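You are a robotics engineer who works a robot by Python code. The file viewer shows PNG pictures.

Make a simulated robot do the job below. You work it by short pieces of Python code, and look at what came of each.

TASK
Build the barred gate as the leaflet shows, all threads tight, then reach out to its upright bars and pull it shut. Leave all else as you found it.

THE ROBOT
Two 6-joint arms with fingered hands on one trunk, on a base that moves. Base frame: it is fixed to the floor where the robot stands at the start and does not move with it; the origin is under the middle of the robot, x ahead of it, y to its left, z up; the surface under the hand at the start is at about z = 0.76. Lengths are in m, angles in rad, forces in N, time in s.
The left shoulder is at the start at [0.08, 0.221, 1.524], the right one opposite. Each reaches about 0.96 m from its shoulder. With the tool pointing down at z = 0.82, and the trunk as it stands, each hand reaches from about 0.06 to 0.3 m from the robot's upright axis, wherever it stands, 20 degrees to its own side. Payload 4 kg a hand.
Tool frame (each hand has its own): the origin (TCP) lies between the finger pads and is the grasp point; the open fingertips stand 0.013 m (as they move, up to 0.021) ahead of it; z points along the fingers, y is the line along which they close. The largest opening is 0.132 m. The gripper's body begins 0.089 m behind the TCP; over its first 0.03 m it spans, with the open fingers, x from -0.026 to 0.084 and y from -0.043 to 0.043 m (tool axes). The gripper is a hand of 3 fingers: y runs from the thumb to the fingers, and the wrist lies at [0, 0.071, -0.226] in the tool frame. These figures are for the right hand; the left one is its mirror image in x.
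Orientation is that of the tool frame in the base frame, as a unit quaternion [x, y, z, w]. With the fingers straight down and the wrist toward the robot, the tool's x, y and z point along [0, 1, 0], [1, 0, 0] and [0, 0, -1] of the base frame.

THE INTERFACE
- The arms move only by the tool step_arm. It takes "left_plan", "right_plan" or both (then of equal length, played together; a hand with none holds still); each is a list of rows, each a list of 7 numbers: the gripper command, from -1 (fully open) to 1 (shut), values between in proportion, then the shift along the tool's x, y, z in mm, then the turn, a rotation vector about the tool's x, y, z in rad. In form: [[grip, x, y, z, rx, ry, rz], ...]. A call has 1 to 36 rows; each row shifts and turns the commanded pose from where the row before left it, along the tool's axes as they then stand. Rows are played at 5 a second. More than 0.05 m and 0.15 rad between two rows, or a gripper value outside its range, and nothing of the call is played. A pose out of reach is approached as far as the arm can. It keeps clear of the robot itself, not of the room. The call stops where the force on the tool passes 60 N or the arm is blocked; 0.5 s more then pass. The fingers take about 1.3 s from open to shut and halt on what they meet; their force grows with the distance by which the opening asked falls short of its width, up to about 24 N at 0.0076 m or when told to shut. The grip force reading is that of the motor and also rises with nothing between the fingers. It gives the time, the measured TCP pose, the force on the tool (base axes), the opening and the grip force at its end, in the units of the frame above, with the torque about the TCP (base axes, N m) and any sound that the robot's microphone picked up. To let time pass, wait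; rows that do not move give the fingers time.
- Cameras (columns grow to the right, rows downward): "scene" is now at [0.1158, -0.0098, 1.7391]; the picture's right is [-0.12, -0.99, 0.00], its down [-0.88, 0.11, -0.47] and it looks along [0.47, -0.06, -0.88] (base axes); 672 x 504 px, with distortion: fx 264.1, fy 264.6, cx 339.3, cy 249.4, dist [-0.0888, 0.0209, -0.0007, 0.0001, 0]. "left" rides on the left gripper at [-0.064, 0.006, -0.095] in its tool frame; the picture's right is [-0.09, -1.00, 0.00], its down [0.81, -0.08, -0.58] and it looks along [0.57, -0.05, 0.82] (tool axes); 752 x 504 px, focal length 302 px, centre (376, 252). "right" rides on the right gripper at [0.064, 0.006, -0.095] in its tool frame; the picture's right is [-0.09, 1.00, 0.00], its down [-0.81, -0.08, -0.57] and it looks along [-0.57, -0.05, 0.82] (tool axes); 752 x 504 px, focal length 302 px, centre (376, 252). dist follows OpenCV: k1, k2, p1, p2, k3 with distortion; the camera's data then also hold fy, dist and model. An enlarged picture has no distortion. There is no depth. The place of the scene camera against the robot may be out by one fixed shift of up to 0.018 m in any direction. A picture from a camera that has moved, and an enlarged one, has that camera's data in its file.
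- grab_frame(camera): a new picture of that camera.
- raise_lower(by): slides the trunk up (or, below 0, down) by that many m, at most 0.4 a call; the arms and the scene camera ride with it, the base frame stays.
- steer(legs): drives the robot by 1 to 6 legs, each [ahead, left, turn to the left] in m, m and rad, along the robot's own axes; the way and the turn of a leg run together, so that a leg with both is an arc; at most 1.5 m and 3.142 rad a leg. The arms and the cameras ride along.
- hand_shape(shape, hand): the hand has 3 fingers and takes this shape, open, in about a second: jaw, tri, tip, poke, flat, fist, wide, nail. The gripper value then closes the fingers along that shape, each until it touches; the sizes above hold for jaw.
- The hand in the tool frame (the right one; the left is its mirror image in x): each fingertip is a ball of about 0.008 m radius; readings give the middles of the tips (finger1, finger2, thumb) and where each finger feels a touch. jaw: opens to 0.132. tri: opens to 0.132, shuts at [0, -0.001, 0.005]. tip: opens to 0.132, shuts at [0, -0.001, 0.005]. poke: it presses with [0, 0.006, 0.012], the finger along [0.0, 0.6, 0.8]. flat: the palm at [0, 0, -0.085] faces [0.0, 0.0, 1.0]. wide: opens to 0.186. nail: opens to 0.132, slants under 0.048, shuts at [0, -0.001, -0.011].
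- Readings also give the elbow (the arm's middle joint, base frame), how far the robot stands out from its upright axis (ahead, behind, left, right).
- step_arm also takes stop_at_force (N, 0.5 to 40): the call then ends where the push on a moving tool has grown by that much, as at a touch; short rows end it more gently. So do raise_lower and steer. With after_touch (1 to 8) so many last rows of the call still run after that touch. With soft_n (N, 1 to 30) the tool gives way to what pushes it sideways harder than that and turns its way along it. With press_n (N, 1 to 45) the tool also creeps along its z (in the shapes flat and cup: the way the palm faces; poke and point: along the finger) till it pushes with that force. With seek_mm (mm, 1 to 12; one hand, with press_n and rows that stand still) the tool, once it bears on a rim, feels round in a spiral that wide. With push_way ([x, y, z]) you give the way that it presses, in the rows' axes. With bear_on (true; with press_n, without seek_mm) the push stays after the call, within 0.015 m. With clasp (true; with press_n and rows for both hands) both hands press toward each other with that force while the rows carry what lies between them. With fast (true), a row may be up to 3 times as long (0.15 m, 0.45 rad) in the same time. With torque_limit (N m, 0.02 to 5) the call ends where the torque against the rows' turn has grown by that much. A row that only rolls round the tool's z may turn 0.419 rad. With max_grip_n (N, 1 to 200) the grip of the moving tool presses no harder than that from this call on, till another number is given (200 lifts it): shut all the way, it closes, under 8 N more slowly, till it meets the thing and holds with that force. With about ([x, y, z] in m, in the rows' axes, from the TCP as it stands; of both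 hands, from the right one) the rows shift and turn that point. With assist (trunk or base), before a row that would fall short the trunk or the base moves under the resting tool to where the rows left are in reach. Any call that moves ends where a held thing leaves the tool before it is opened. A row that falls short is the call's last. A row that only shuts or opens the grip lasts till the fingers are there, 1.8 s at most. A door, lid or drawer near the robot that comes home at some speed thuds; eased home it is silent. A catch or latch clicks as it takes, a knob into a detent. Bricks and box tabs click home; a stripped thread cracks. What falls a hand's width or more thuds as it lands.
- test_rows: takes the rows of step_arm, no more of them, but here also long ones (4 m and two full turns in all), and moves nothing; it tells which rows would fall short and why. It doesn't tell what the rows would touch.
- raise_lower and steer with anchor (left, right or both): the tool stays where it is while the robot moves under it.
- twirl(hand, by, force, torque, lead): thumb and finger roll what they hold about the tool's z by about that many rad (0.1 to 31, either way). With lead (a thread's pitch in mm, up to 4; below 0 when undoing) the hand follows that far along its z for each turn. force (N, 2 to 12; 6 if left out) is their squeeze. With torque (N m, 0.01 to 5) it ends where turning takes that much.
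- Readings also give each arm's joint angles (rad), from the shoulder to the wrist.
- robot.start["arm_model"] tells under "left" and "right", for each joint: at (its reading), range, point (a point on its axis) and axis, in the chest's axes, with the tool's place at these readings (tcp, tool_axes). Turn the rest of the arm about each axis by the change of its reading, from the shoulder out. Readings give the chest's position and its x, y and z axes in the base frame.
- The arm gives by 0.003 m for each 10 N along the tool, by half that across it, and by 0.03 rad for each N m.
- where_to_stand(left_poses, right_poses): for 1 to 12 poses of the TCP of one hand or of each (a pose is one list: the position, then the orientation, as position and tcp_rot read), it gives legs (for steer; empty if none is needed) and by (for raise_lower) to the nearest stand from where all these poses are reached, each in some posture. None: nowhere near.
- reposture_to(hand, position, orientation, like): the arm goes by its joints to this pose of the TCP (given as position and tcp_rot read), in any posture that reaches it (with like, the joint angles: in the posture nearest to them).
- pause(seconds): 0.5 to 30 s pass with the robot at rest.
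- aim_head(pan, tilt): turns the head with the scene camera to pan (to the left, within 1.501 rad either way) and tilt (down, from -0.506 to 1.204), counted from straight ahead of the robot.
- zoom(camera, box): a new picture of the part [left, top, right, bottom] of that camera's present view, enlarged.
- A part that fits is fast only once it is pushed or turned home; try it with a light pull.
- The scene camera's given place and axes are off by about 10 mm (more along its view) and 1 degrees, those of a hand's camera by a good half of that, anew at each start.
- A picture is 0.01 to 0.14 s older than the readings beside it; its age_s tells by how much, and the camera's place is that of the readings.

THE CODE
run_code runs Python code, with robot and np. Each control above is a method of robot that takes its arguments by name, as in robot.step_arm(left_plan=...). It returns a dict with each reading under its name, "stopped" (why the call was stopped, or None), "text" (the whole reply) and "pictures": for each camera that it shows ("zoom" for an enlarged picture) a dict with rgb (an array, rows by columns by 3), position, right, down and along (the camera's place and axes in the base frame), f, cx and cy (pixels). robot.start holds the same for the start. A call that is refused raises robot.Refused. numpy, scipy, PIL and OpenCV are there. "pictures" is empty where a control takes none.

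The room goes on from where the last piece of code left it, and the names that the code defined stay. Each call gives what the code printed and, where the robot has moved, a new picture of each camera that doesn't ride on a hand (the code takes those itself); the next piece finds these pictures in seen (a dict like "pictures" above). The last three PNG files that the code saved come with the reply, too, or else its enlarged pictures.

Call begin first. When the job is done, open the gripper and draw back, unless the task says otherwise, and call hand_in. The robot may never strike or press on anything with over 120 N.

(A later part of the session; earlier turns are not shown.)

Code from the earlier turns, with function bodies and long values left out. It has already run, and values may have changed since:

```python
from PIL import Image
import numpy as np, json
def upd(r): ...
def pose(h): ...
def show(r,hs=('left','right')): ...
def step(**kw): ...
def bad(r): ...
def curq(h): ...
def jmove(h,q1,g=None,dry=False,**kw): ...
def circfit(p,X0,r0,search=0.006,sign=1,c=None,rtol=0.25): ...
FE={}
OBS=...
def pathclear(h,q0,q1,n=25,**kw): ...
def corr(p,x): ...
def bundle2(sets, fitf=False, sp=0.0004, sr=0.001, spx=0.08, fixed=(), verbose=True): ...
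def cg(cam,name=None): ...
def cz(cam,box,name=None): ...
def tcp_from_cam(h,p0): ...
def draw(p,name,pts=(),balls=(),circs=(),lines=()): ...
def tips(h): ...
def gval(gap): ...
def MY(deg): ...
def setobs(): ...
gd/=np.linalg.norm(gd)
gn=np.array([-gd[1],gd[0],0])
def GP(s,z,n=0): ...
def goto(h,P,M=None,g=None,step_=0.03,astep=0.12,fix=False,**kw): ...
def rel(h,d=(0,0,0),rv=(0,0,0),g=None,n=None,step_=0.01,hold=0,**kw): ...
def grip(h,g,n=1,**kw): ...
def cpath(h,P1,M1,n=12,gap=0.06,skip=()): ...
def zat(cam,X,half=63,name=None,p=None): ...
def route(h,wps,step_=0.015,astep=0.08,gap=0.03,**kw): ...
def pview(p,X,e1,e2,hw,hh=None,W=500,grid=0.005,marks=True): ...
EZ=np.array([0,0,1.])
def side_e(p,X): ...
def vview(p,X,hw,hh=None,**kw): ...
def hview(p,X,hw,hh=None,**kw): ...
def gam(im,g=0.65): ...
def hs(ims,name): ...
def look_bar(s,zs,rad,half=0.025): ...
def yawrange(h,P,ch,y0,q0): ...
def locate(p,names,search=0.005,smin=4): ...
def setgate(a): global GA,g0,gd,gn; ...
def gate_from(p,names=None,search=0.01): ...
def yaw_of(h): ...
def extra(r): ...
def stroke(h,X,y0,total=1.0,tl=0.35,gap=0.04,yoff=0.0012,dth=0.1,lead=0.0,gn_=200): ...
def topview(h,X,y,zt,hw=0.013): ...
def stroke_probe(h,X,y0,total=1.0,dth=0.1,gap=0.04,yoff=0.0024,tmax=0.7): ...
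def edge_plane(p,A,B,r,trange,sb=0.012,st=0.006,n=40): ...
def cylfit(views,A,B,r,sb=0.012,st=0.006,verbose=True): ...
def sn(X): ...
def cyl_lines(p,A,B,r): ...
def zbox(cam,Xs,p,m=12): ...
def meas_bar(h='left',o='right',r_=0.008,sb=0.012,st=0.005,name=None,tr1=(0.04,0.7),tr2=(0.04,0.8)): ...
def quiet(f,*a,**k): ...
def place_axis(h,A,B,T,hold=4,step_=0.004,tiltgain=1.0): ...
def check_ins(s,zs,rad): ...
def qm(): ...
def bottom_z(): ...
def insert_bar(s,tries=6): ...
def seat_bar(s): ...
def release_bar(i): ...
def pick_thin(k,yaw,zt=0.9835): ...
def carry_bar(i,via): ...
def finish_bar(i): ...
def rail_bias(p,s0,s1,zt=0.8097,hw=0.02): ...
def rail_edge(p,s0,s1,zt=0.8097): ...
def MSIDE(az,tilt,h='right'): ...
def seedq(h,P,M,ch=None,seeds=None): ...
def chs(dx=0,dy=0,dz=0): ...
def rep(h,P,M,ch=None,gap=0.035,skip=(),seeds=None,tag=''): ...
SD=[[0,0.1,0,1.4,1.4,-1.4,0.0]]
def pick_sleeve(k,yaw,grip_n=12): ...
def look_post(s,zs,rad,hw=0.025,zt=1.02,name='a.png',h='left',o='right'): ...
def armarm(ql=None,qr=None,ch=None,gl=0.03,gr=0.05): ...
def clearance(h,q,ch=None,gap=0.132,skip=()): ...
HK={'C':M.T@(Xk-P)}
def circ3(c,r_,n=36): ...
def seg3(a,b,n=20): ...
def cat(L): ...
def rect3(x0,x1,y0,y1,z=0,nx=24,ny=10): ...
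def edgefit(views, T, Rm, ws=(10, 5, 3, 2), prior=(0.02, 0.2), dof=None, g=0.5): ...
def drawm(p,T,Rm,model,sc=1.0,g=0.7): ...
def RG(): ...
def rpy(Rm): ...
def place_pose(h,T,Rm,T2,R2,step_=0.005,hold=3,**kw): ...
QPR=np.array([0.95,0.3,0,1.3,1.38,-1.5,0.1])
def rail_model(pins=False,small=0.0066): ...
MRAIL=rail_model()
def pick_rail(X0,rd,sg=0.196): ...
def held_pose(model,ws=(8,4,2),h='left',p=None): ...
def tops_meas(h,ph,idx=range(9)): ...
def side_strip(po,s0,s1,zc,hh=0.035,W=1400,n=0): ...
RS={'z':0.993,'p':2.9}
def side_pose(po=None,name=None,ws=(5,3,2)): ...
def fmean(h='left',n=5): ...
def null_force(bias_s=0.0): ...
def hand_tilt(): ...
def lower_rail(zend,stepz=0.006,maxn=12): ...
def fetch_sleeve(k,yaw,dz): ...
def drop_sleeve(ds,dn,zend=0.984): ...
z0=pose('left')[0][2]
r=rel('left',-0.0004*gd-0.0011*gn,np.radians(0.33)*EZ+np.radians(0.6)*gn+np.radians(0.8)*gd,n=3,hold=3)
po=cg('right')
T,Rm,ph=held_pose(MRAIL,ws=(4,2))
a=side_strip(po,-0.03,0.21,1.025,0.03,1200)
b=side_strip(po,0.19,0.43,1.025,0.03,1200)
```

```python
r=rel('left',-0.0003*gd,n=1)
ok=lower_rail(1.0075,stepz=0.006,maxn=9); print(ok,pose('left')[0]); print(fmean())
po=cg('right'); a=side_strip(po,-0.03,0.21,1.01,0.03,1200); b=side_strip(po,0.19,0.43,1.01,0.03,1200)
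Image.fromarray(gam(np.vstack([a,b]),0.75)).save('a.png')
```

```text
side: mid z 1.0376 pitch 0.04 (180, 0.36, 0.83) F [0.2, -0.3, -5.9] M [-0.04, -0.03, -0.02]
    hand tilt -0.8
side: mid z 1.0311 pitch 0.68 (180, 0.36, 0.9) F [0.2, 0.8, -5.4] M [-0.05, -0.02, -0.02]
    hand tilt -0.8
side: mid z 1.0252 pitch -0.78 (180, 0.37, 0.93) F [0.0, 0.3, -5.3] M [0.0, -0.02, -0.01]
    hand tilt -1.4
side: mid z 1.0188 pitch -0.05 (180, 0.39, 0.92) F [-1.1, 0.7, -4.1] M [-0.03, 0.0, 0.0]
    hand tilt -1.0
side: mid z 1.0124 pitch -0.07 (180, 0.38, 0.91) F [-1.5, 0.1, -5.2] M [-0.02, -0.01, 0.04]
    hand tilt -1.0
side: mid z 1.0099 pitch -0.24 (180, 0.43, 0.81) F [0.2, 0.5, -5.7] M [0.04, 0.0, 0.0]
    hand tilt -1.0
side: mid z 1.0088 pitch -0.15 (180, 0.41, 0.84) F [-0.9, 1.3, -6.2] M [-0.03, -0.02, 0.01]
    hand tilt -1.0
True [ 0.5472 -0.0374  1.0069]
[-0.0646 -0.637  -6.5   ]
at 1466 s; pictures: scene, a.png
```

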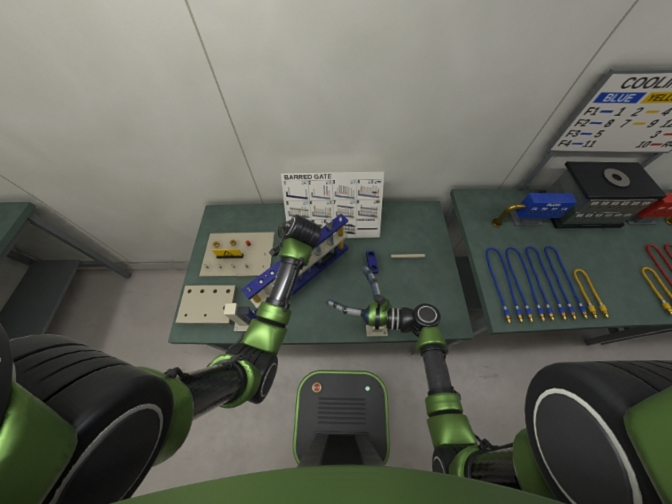

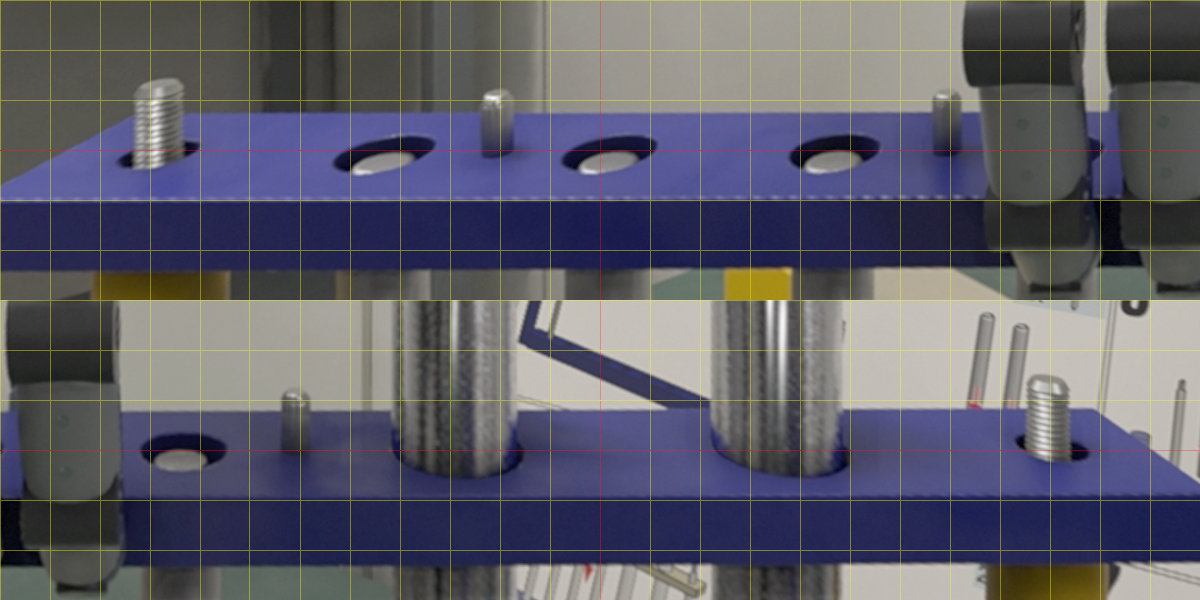

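```python
r=rel('left',[0,0,-0.005],step_=0.0005,stop_at_force=7); print(pose('left')[0],r['left_force'],r['stopped'] is not None)
r=grip('left',1,n=5,press_n=3); print(pose('left')[0],r['left_force'])
r=grip('left',gval(0.056)); r=rel('left',[0,0,0.09],step_=0.012,stop_at_force=4)
po=cg('right'); side_pose(po)
OBS['toprail']=(GP(-0.0,1.0),GP(0.4,1.0),0.02)
X=FE['n0'][0]
r=route('left',[([0.56,0.12,1.1],-128),([X[0]-0.03,X[1],1.06],-120)],step_=0.03,astep=0.12,gap=0.04)
for k in ['n0','n1','red']:
  for dx,dy,dz in [(0,0,-0.22),(0,0.2,-0.18),(0.05,0.15,-0.18),(0.08,0.15,-0.16)]:
    ch=chs(dx,dy,dz); a=np.degrees(np.arctan2(FE[k][0][1]-ch[0][1]-0.221,FE[k][0][0]-ch[0][0]-0.075))
    rep('left',[*FE[k][0][:2],0.782],MY(a-140),ch,gap=0.04,tag=f'{k} {dx},{dy},{dz}',skip=())
```

```text
[ 0.5475 -0.0372  1.0066] [0.0, -0.8, -2.3] True
[ 0.5474 -0.0372  1.0066] [-0.7, 0.6, -2.9]
side: mid z 1.009 pitch -0.17 (180, 0.19, 0.94) F [0.7, 0.9, 1.0] M [-0.02, 0.03, -0.01]
   n0 0,0,-0.22 left [0.719 0.313 0.782] [ 0.35  0.98  0.    0.21 -0.7  -0.75 -1.95] 0.0142 -0.007 ('sign', 4)
   n0 0,0.2,-0.18 left [0.719 0.313 0.782] [ 0.06  0.71  0.    0.59 -0.63 -0.87 -2.06] 0.0 -0.006 ('sign', 4)
   n0 0.05,0.15,-0.18 left [0.719 0.313 0.782] [ 0.15  0.52  0.    0.93 -0.57 -0.99 -2.15] 0.0 -0.003 ('sign', 4)
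   n0 0.08,0.15,-0.16 left [0.719 0.313 0.782] [ 0.16  0.43  0.    1.01 -0.58 -0.99 -2.15] 0.0 -0.003 ('sign', 4)
   n1 0,0,-0.22 left [0.708 0.391 0.782] [ 0.46  0.99  0.    0.21 -0.71 -0.73 -1.95] 0.0343 -0.017 ('sign', 4)
   n1 0,0.2,-0.18 left [0.708 0.391 0.782] [ 0.18  0.75  0.    0.52 -0.65 -0.84 -2.03] 0.0 -0.01 ('sign', 4)
   n1 0.05,0.15,-0.18 left [0.708 0.391 0.782] [ 0.28  0.57  0.    0.84 -0.59 -0.96 -2.13] 0.0 -0.007 ('sign', 4)
   n1 0.08,0.15,-0.16 left [0.708 0.391 0.782] [ 0.29  0.48  0.    0.93 -0.59 -0.96 -2.13] 0.0 -0.007 ('sign', 4)
   red 0,0,-0.22 left [0.717 0.241 0.782] [ 0.25  0.81  0.    0.52 -0.61 -0.9  -2.09] 0.0 0.007 ('table',)
   red 0,0.2,-0.18 left [0.717 0.241 0.782] [-0.05  0.66  0.    0.68 -0.61 -0.9  -2.09] 0.0 0.003 ('sign', 4)
   red 0.05,0.15,-0.18 left [0.717 0.241 0.782] [ 0.03  0.46  0.    1.02 -0.56 -1.02 -2.17] 0.0 0.007 ('table',)
   red 0.08,0.15,-0.16 left [0.717 0.241 0.782] [ 0.03  0.38  0.    1.1  -0.57 -1.02 -2.16] 0.0 0.007 ('table',)
at 1479 s; pictures: scene
```

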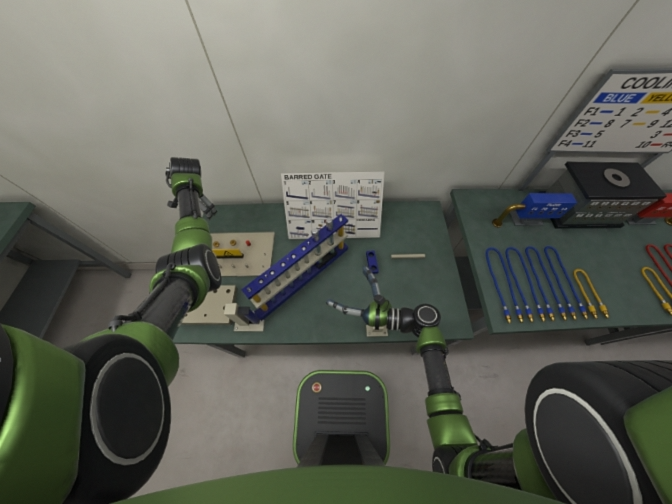

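```python
r=jmove('right',QPR,g=gval(0.05))
r=route('left',[([0.62,0.2,1.12],-115)],step_=0.03)
r=upd(robot.steer(legs=[[0.06,0.16,0]])); print(r['robot x, y, heading'])
print(clearance('left',curq('left'),chs(dz=-0.17)),clearance('right',curq('right'),chs(dz=-0.17)))
r=upd(robot.raise_lower(by=-0.17))
upd(robot.hand_shape(shape='tip',hand='left')); grip('left',gval(0.11))
r=route('left',[([0.70,0.32,0.90],-95)],step_=0.02,gap=0.11); show(r,['left'])
p=cg('left'); locate(p,['n0','n1']); pn1=p
z1=zat('left',FE['n0'][0],63,p=p); z2=zbox('left',[[0.65,0.24,0.76],[0.65,0.38,0.83],[0.73,0.23,0.76],[0.73,0.41,0.76],[0.64,0.24,0.83]],p)
hs([z1['rgb'],z2['rgb']],'a.png')
```

```text
path n 19 min [ 0.4121 -0.7846  1.0531] max [ 0.6258 -0.2126  1.1541]
[0.0616, -0.0459, 0.008]
(np.float64(0.08075792352983928), 'toprail', 33) (np.float64(0.18740788935358102), 'stop', 33)
t 1494.4 stopped None
  left [0.7015 0.3183 0.9012] F [-1.0, -0.1, 0.2] M [0.02, -0.02, -0.01] gap 0.11 gf 0.1 q [ 0.12  0.5   0.    1.28 -0.68 -1.59 -1.87]
  >> left joints allow a turn about the tool's z of: [1.047, -0.873]
   n0 off mm [0.3 0.4] dia 8.0 5.8 0.05
   n1 off mm [0.1 0.5] dia 8.0 5.9 0.08
at 1494 s; pictures: scene, a.png
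```

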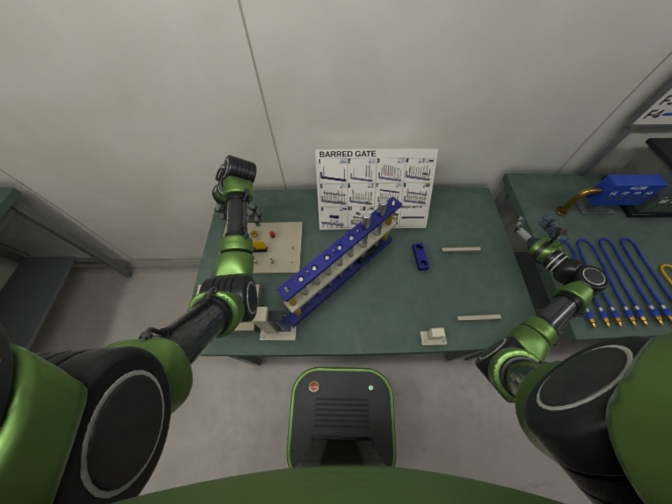

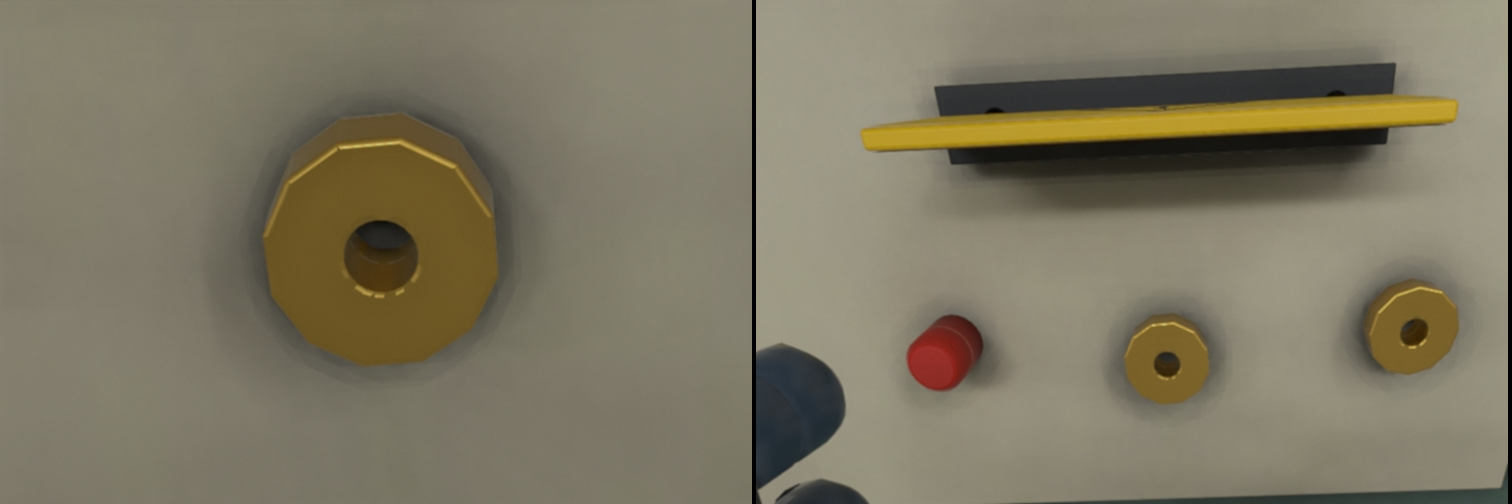

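```python
zs1=z2
r=route('left',[([0.735,0.313,0.83],-95)],step_=0.015,gap=0.11); show(r,['left'])
p=cg('left'); pn2=p; locate(p,['n0','n1'])
z1=zat('left',FE['n0'][0],63,p=p)
ims=[gam(pview(z1,FE['n0'][0],[0,1,0],[-1,0,0],0.025),0.8)]
r=route('left',[([0.68,0.16,0.88],-130),([0.66,0.16,0.86],-150)],step_=0.02,gap=0.11)
p=cg('left'); pn3=p; hs(ims+[p['rgb']],'a.png')
```

```text
t 1496.1 stopped None
  left [0.7355 0.3139 0.8302] F [-0.6, 0.4, -0.5] M [0.05, -0.04, 0.02] gap 0.11 gf 0.0 q [ 0.11  0.64  0.    0.85 -0.69 -1.38 -1.67]
  >> left joints allow a turn about the tool's z of: [1.047, -0.524]
   n0 off mm [-1.  0.] dia 8.5 5.7 0.06
   n1 off mm [-1.1  0.7] dia 8.4 6.3 0.12
NOT OK [0.68, 0.16, 0.88] (np.float64(0.0), (np.float64(0.007878466108978839), 'post1', 22), array([-0.1504,  0.3392,  0.    ,  1.4639, -0.584 , -1.4163, -2.1517]))
at 1496 s; pictures: scene, a.png
```

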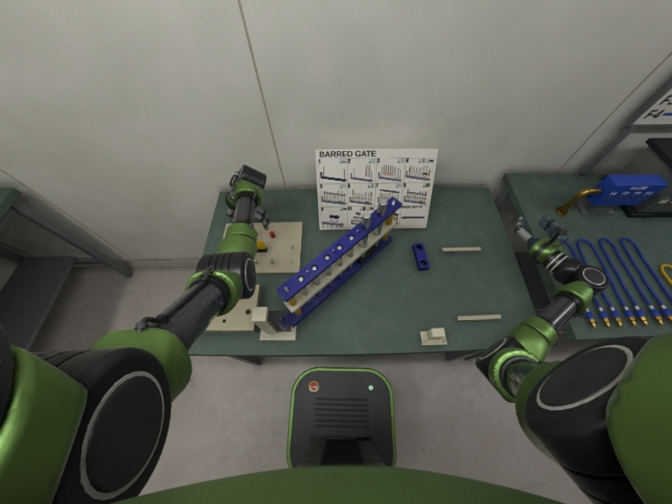

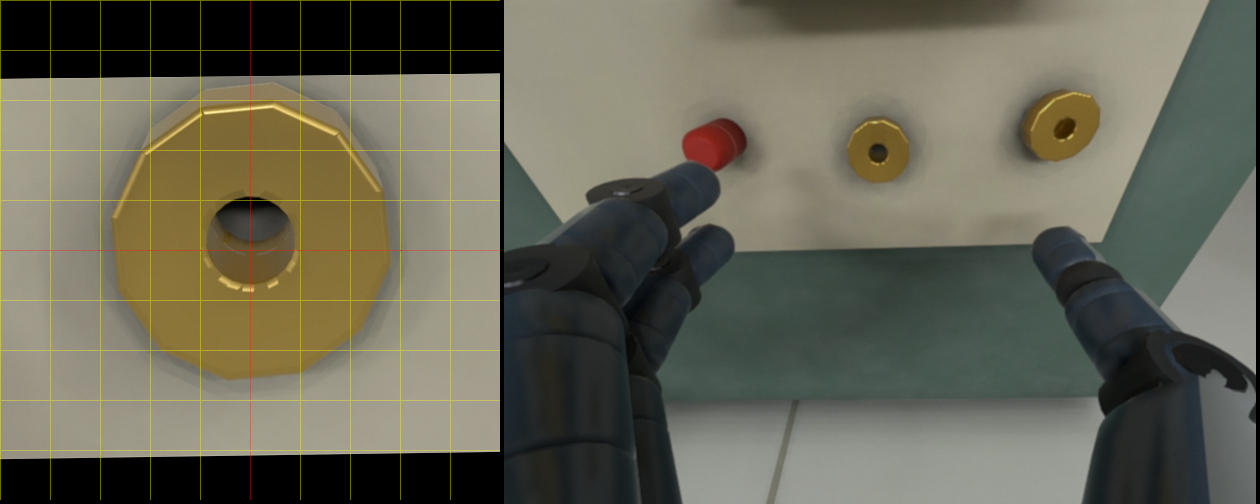

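```python
def pick_nut(k,yaw):
    X=FE[k][0]; M=MY(yaw)
    r=route('left',[([X[0],X[1],0.83],M)],gap=0.05); r=grip('left',gval(0.046))
    p=cg('left'); z=zat('left',X,63,p=p); C,r_,s_,e=circfit(z,X,0.0043,0.004,rtol=0.1); print('off',(C-X)*1000,round(r_*2000,1),round(s_,1))
    tgt=C-0.0015*M[:,1]; tgt[2]=0.7818; print(cpath('left',tgt,M,gap=0.046))
    r=goto('left',tgt+[0,0,0.015],M,step_=0.01); r=goto('left',tgt,M,step_=0.003,stop_at_force=2.5); print(pose('left')[0],r['left_force'],r['stopped'])
    r=goto('left',tgt,M); r=grip('left',1,max_grip_n=10); r=grip('left',1,n=3); print('grip',pose('left')[0],r['left_finger_gap'],r['left_grasp_force'],r['left_force'],r['left_fingertips'])
    P,M=pose('left'); HK['C']=M.T@(C-P); HK['R']=np.diag([1,-1,-1.])
    r=rel('left',[0,0,0.012],step_=0.003); r=rel('left',[0,0,0.09],step_=0.015)
pick_nut('n0',-95)
p=cg('left'); P,M=pose('left'); z=zat('left',P+M@HK['C'],110,p=p); hs([draw(z,None,circs=[(P+M@HK['C'],0.0044),(P+M@HK['C'],0.0138)])],'a.png'); print(HK['C'])
```

```text
off [-0.5615  0.6069  0.    ] 8.8 6.8
(np.float64(0.0), (np.float64(0.0067995173015583665), 'table'), array([ 0.1087,  0.6512,  0.    ,  0.6664, -0.7251, -1.2469, -1.561 ]))
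[0.7184 0.3169 0.7834] [-0.1, 0.2, -0.8] None
grip [0.7192 0.3137 0.7825] 0.0226 10.3 [0.2, -0.3, 1.7] [[-0.0117, 0.0178, 0.0044], [0.0116, 0.0179, 0.0046], [-0.0008, -0.0179, 0.0032]]
[-0.0009  0.0002  0.0002]
at 1507 s; pictures: scene, a.png
```

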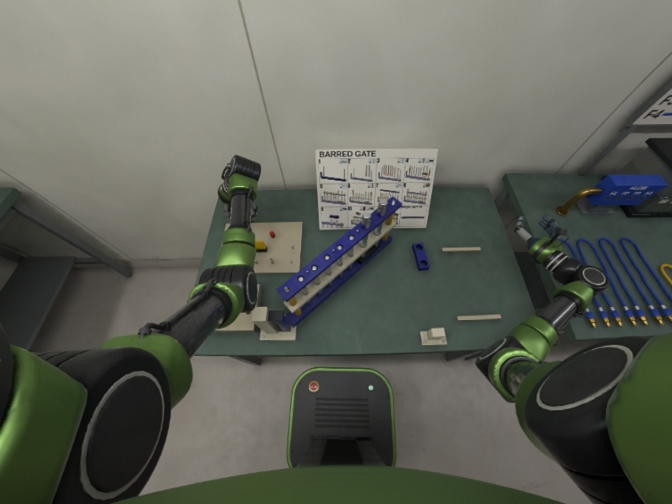

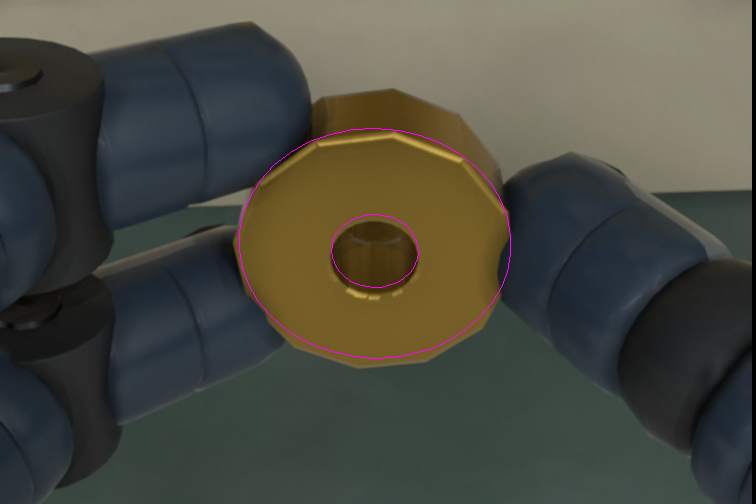

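```python
r=upd(robot.raise_lower(by=0.17))
r=route('left',[([0.62,0.25,1.11],-115)],step_=0.03,gap=0.03)
r=upd(robot.steer(legs=[[-0.06,-0.16,0]])); print(r['robot x, y, heading'])
def observer_to(P,M,g=-1):
    q=rep('right',P,M,gap=0.132,seeds=SD); c=pathclear('right',curq('right'),q,gap=0.132); print(c,armarm(qr=q,gr=0.132))
    if c[0]>0.015: return jmove('right',q,g=g)
    print('NOT MOVED')
observer_to(GP(0.12,1.0,-0.17),MSIDE(66,6))
r=route('left',[([0.5,0.18,1.08],-130),(GP(-0.001,1.048,0.001),-130)],gap=0.03); show(r); print(armarm(gr=0.132))
zo,zh=look_post(0,1.048,0.014,hw=0.03)
```

```text
[0.0044, -0.2067, 0.012]
    right [ 0.373 -0.102  1.   ] [-0.32 -0.16  0.    1.31  1.52 -1.5  -0.35] 0.0 0.107 ('toprail', 0)
(np.float64(0.09618257159728838), 'toprail', 1) (0.181, [33, 2])
path n 23 min [ 0.3727 -0.7839  1.    ] max [ 0.6508 -0.1016  1.1527]
t 1524.4 stopped None
  left [0.411  0.1036 1.0495] F [0.5, -0.6, -0.9] M [0.01, 0.0, 0.0] gap 0.0212 gf 10.3 q [ 0.1  -0.23  0.    2.14 -0.47 -1.38 -2.42]
  right [ 0.3753 -0.1001  0.9992] F [-1.0, -0.1, 0.2] M [-0.01, 0.0, 0.04] gap 0.1317 gf 0.0 q [-0.31 -0.15  0.    1.31  1.52 -1.5  -0.35]
  >> left joints allow a turn about the tool's z of: [0.524, -0.873]
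(0.152, [3, 2])
e obs (s,n) 0.848349663723869 0.5294363493939555 e hold 0.16431020898730606 -0.9864087161124174
at 1524 s; pictures: scene, a.png
```

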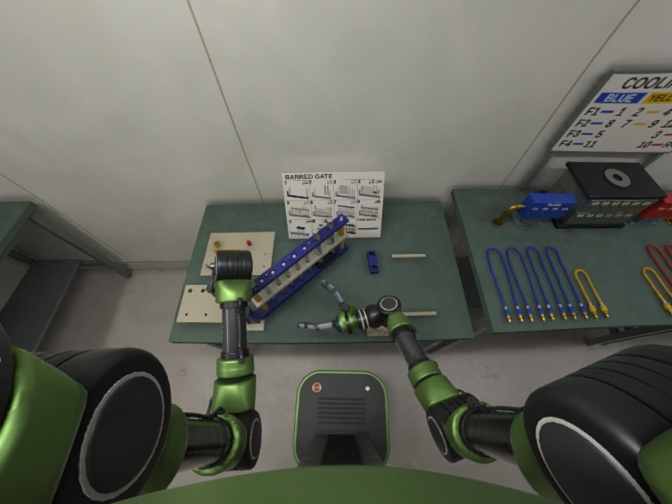

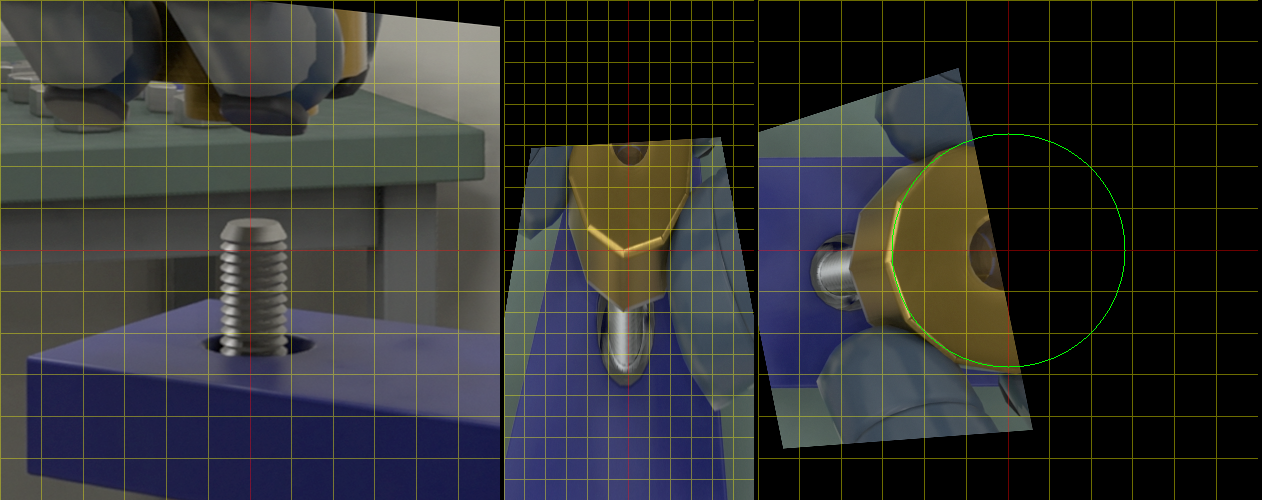

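```python
def look_nut(s,name='a.png',hw=0.03):
    zo=zat('right',GP(s,1.018),63); P,M=pose('left'); zh=zat('left',GP(s,1.023),110)
    hs([gam(vview(zo,GP(s,1.009+0.011),hw,0.02,W=720),0.8),gam(zh['rgb'],0.8)],name)
r=rel('left',-0.00045*gd+0.0011*gn+[0,0,-0.008],n=3,hold=2)
r=rel('left',[0,0,-0.016],step_=0.0007,stop_at_force=2.5); show(r,['left'])
look_nut(0)
```

```text
t 1530.8 stopped stopped in row 23 (left hand): the force on the tool changed by as much as was asked; the commanded pose now lies on the row's line, as far along as the tool got
  left [0.4122 0.1061 1.0287] F [-0.7, -0.1, -0.1] M [-0.02, 0.02, -0.01] gap 0.0212 gf 9.8 q [ 0.1  -0.24  0.    2.08 -0.47 -1.32 -2.39]
  >> left joints allow a turn about the tool's z of: [0.524, -1.047] | stopped in row 23 (left hand): the force on the tool changed by as much as was asked; the commanded pose now lies on the row's line, as far along as the tool got
at 1531 s; pictures: scene, a.png
```

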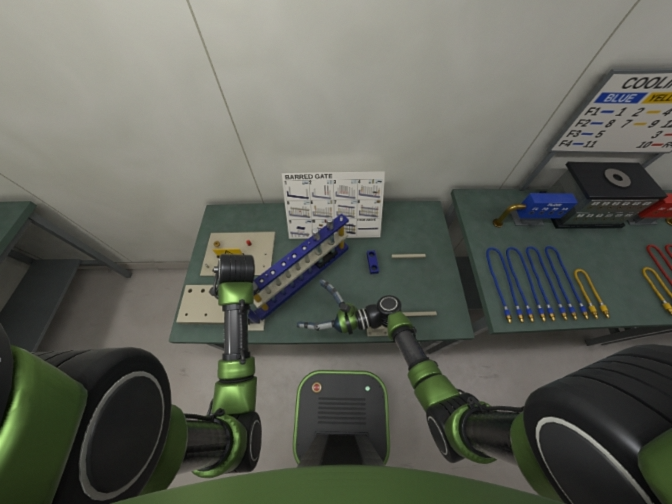

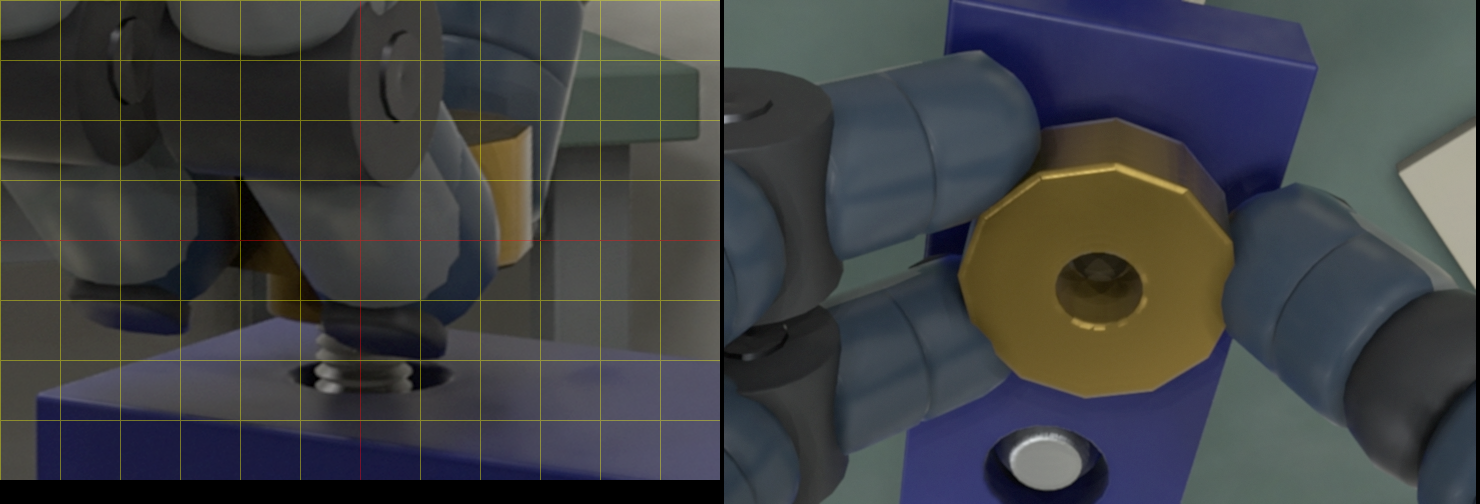

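```python
r=grip('left',1,n=5,press_n=2); print(pose('left')[0],r['left_force'])
r=step(left_plan=[[1,0,0,0.02,0,0,0.11]]*4,about=[0,0.001,0],torque_limit=0.2); print(pose('left')[0],r['left_force'],r['left_moment'],extra(r))
NUT={'X':GP(0.0,1.0287)}
def nut_center(s,ztop):
    X=GP(s,ztop); z=zat('left',X,63); C,r_,s_,e=circfit(z,X,0.0044,0.003,rtol=0.08); print('   nut s,n',sn(C)*1000,round(r_*2000,1),round(s_,1)); return C
grip('left',gval(0.036)); C=nut_center(0,1.0287)
def nut_strokes(s,n,y0,total,zmin=1.0243,gn_=10,tl=0.2,yoff=0.0014):
    for i in range(n):
        X=NUT['X'].copy(); X[2]=max(zmin,X[2]+0.0005)
        r=stroke('left',X,y0,total=total,tl=tl,gap=0.036,yoff=yoff,dth=total/10,lead=1.25,gn_=gn_)
        NUT['X'][2]-=1.25e-3*total/6.283
        if bad(r) or r['left_moment'][2]>0.15: return r
    return r
NUT['X'][:2]=C[:2]
r=nut_strokes(0,6,-80,1.32)
grip('left',gval(0.036)); look_nut(0)
```

```text
[0.4121 0.106  1.0284] [0.0, -0.1, 1.2]
[0.4129 0.1043 1.0279] [0.1, -0.8, 2.4] [-0.04, 0.01, 0.01] []
   nut s,n [-1.2473  0.653 ] 8.6 4.3
turned 75.7 F0 [-0.2, 1.0, 1.0] F [2.1, 1.8, -0.7] M [0.0, 0.0, 0.05] gap 0.0191 []
turned 75.5 F0 [-0.7, 1.0, 0.1] F [1.9, 1.1, 0.0] M [0.03, 0.03, 0.03] gap 0.0218 []
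turned 75.6 F0 [0.9, -0.2, -0.3] F [2.0, -0.8, 0.4] M [0.0, 0.0, 0.06] gap 0.0193 []
turned 75.5 F0 [0.3, -0.1, 0.6] F [2.4, -1.8, -0.3] M [-0.02, -0.04, 0.03] gap 0.02 []
turned 75.7 F0 [0.3, -0.8, 0.7] F [4.3, -2.1, -1.0] M [0.04, 0.01, 0.02] gap 0.0193 []
turned 75.4 F0 [-0.1, -0.3, 0.1] F [2.8, 2.4, 0.6] M [-0.01, 0.01, 0.05] gap 0.0198 []
at 1587 s; pictures: scene, a.png
```

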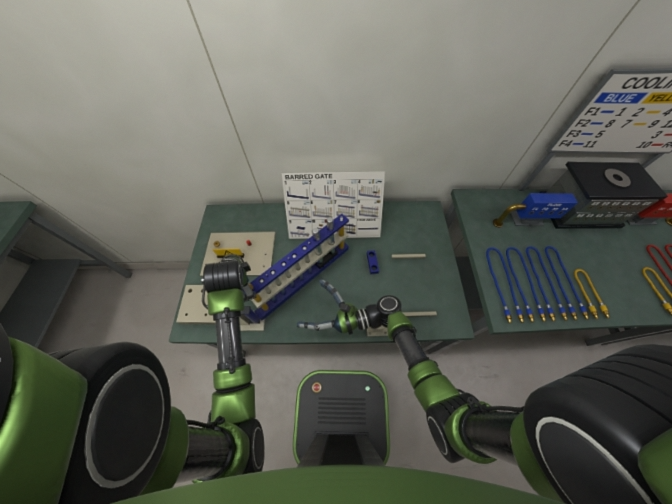

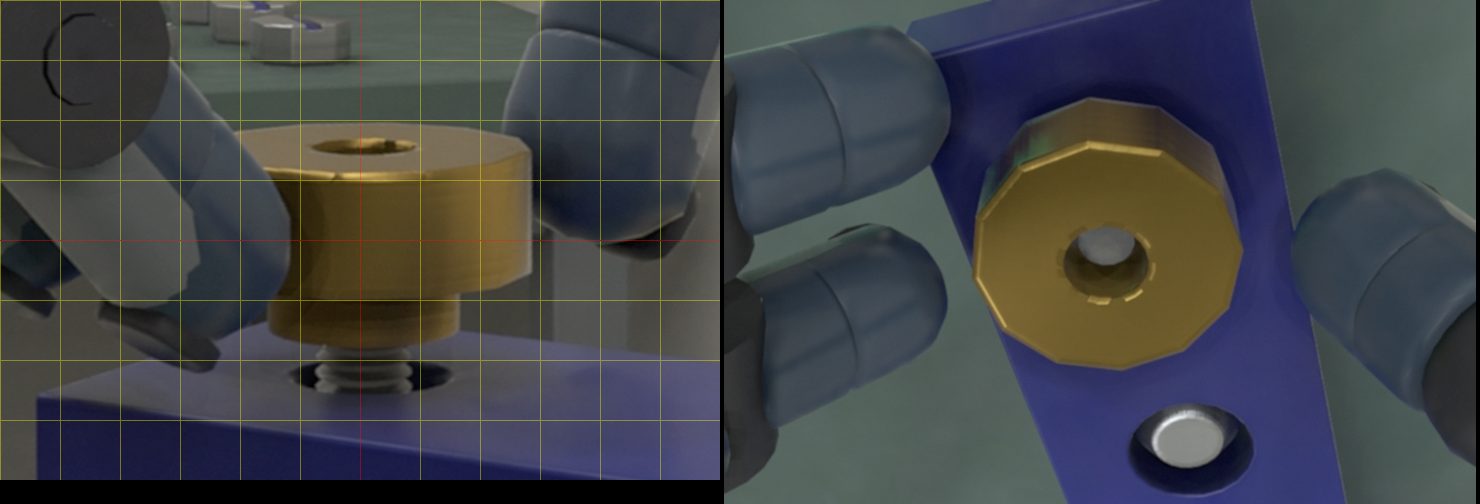

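```python
NUT['X'][2]=1.0275; NUT['X'][:2]=GP(-0.0004,0,0.0006)[:2]
r=nut_strokes(0,12,-80,1.32,yoff=0.0018)
grip('left',gval(0.036)); look_nut(0)
```

```text
turned 75.2 F0 [-1.5, -1.8, -0.3] F [-1.4, 4.9, 0.5] M [0.03, -0.02, 0.03] gap 0.0179 []
turned 75.9 F0 [0.1, 0.0, -0.4] F [-0.1, -0.4, 0.1] M [0.0, 0.02, 0.03] gap 0.0203 []
turned 75.8 F0 [0.7, -1.1, 0.0] F [3.2, -4.4, 0.3] M [-0.01, 0.01, 0.02] gap 0.0194 []
turned 75.4 F0 [-0.1, 0.2, 0.7] F [2.1, -2.3, 0.1] M [-0.01, -0.03, 0.02] gap 0.0201 []
turned 75.4 F0 [0.4, 0.6, 0.2] F [-0.4, 0.6, -0.5] M [0.01, -0.01, 0.02] gap 0.0193 []
turned 76.1 F0 [0.3, -1.2, 0.0] F [-1.4, -2.2, 0.2] M [-0.02, 0.01, 0.03] gap 0.0208 []
turned 75.1 F0 [0.8, -1.3, 0.2] F [2.9, -2.9, 0.0] M [-0.04, 0.0, 0.04] gap 0.0188 []
turned 75.5 F0 [-0.4, -2.1, -0.2] F [2.9, 1.7, 0.4] M [-0.02, 0.0, -0.01] gap 0.0204 []
turned 75.7 F0 [-0.3, 0.2, 0.4] F [2.3, -1.5, -0.4] M [-0.03, 0.01, 0.04] gap 0.0206 []
turned 75.6 F0 [0.1, -1.5, -0.3] F [2.1, -1.2, -0.3] M [0.0, -0.02, 0.07] gap 0.0198 []
turned 75.9 F0 [-0.2, 0.0, 0.4] F [-0.4, -0.8, -0.7] M [0.0, -0.02, 0.01] gap 0.0201 []
turned 75.3 F0 [-0.5, -1.7, 0.0] F [0.7, -1.4, 0.1] M [0.05, 0.06, -0.01] gap 0.0214 []
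at 1690 s; pictures: scene, a.png
```

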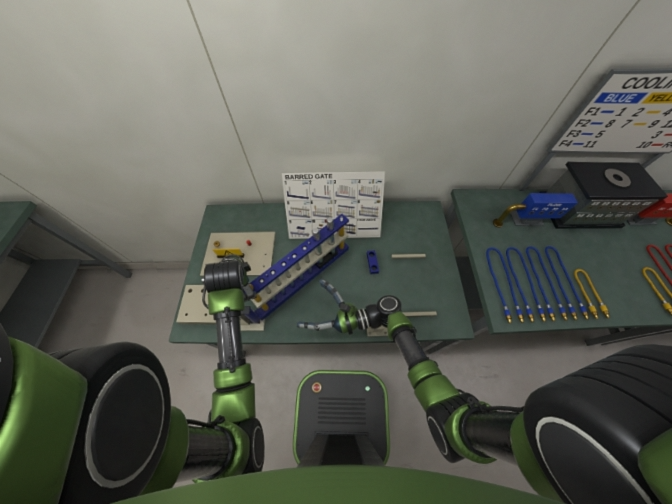

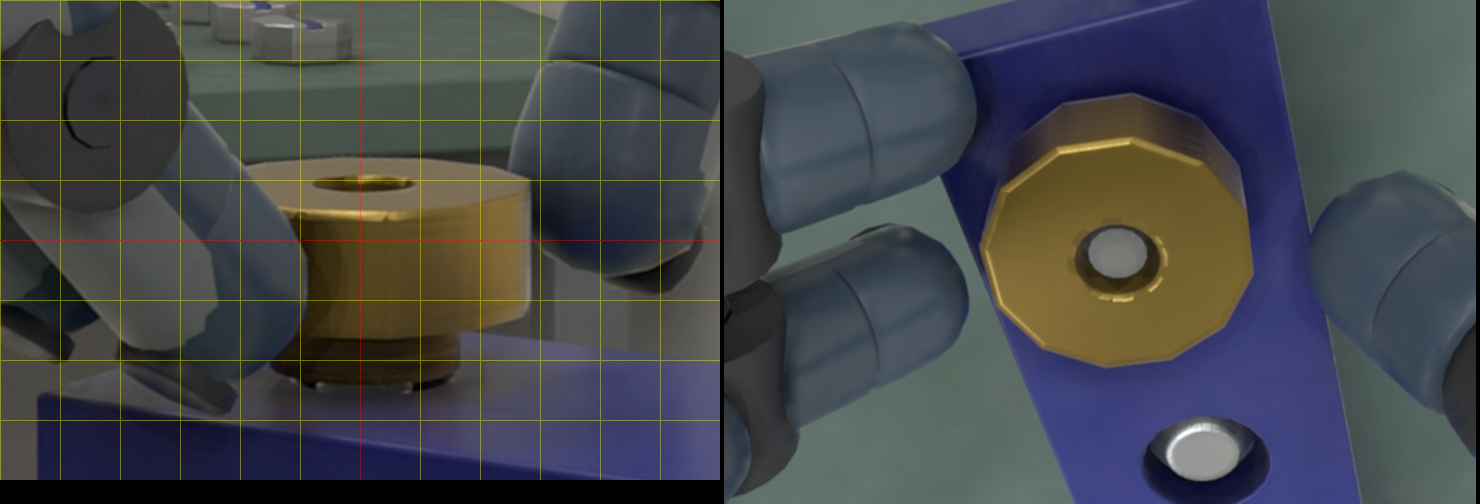

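```python
import inspect
print(NUT)
print(pose('left'),pose('right'))
```

```text
{'X': array([0.4102, 0.1039, 1.0243])}
(array([0.4116, 0.1048, 1.0246]), array([[ 0.4171, -0.9088,  0.0017],
       [-0.9088, -0.4171, -0.0011],
       [ 0.0017, -0.0011, -1.    ]])) (array([ 0.3743, -0.1002,  0.9977]), array([[ 0.0457,  0.9145,  0.402 ],
       [ 0.0954, -0.4046,  0.9095],
       [ 0.9944, -0.0032, -0.1057]]))
at 1690 s; pictures: none, as the robot has not moved
```

```python
r=nut_strokes(0,3,-80,1.32,yoff=0.0018); grip('left',gval(0.036)); look_nut(0)
```

```text
turned 75.2 F0 [-0.1, 0.0, 0.8] F [2.9, -2.3, -0.1] M [0.0, -0.03, 0.06] gap 0.0186 []
turned 75.4 F0 [-0.5, -0.4, 0.2] F [1.1, -3.4, 0.6] M [-0.04, -0.01, 0.15] gap 0.0194 []
turned 40.4 F0 [-0.1, -0.2, 0.2] F [3.5, -0.6, -1.2] M [-0.01, 0.02, 0.12] gap 0.0206 ['stopped in row 7 (left hand): the torque grew by the amount asked; the commanded pose is now the measured one']
at 1716 s; pictures: scene, a.png
```

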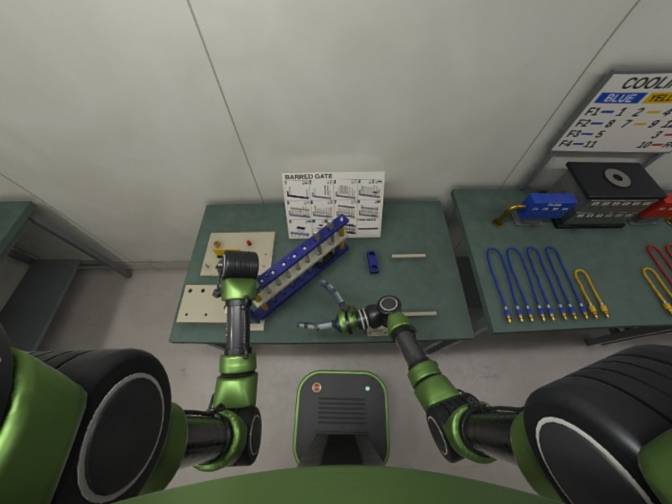

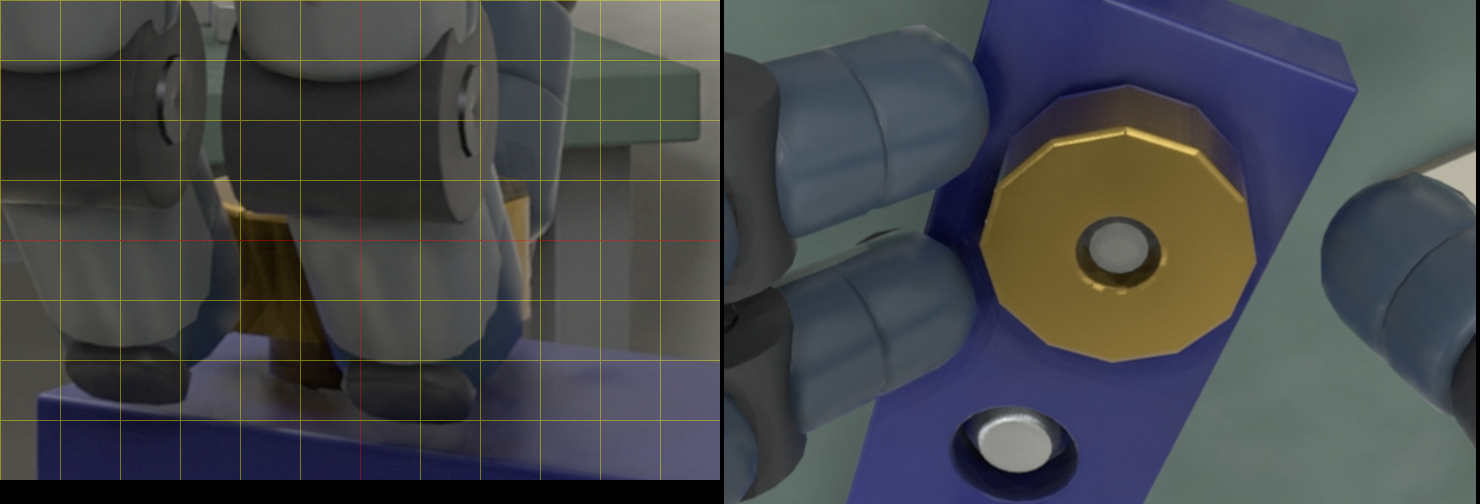

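```python
X=NUT['X'].copy(); X[2]=1.0243
def nutpic(s):
    return zat('left',GP(s,1.023),110)['rgb']
r=goto('left',X-0.0018*MY(-90)[:,1],MY(-90),astep=0.14); a0=nutpic(0)
r=stroke_probe('left',X,-90,total=1.0,gap=0.036,yoff=0.0018,tmax=0.6)
grip('left',gval(0.036)); r=goto('left',X-0.0018*MY(-90)[:,1],MY(-90),astep=0.14); a1=nutpic(0)
hs([gam(a0,0.8),gam(a1,0.8)],'a.png')
```

```text
grip 0.0203 [-2.7, -0.4, -0.3] [-0.06, 0.02, 0.03] [[-0.0116, 0.0176, 0.0053], [0.0121, 0.0188, 0.0054], [0.0, -0.0155, 0.0033]]
[(-96, 0.06, [-3.0, -1.8]), (-101, 0.06, [0.3, -0.9]), (-107, 0.14, [2.1, -1.8]), (-113, 0.29, [4.3, -2.9]), (-118, 0.41, [3.9, -5.4]), (-123, 0.53, [6.7, -4.4]), (-130, 0.19, [8.6, -7.3]), (-136, 0.26, [10.0, -9.6]), (-141, 0.33, [11.6, -10.1]), (-147, 0.42, [11.0, -12.7])]
at 1737 s; pictures: scene, a.png
```

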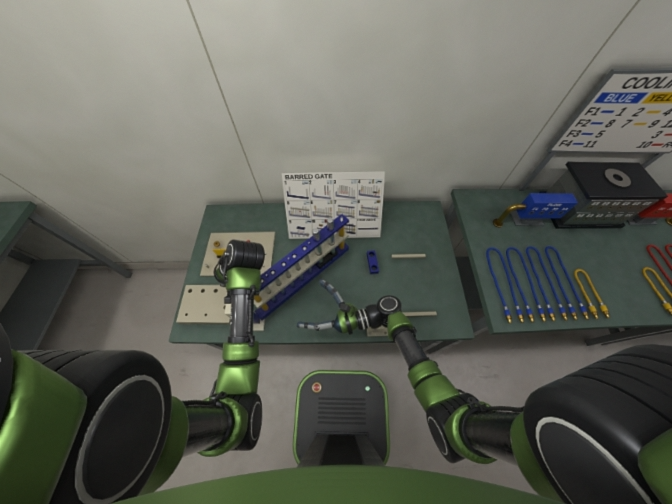

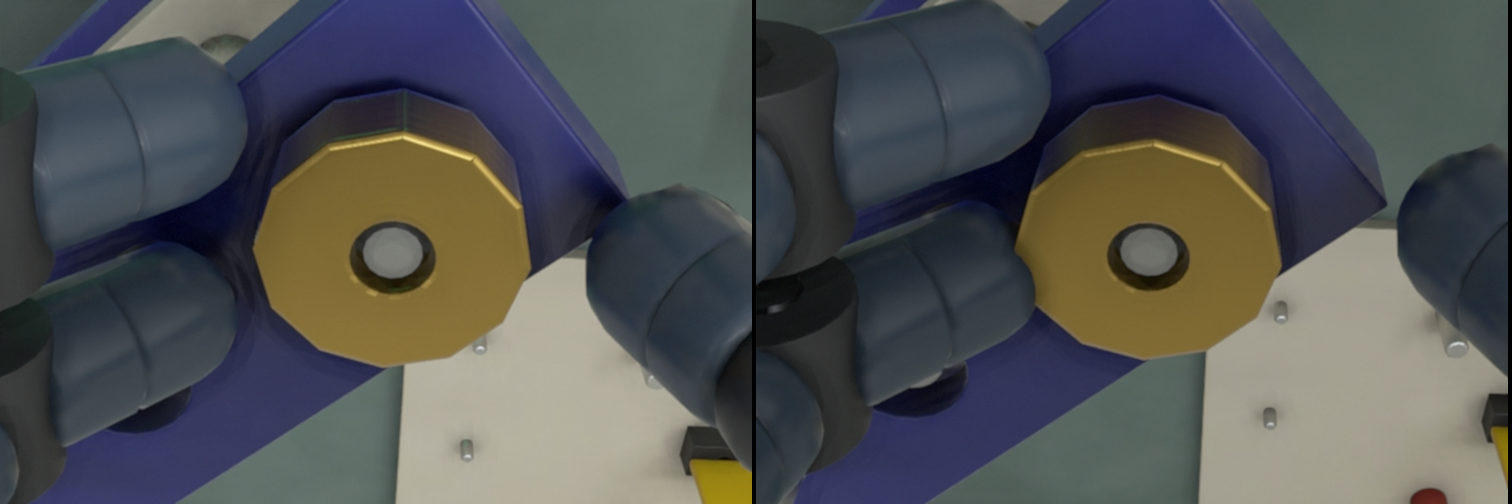

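```python
r=grip('left',gval(0.046)); print(r['left_finger_gap'],r['left_force'])
r=rel('left',[0,0,0.035],step_=0.008); print(r['left_force'])
look_nut(0,hw=0.02)
```

```text
0.0461 [-0.4, 0.0, 1.0]
[-0.7, -0.9, -0.3]
at 1739 s; pictures: scene, a.png
```

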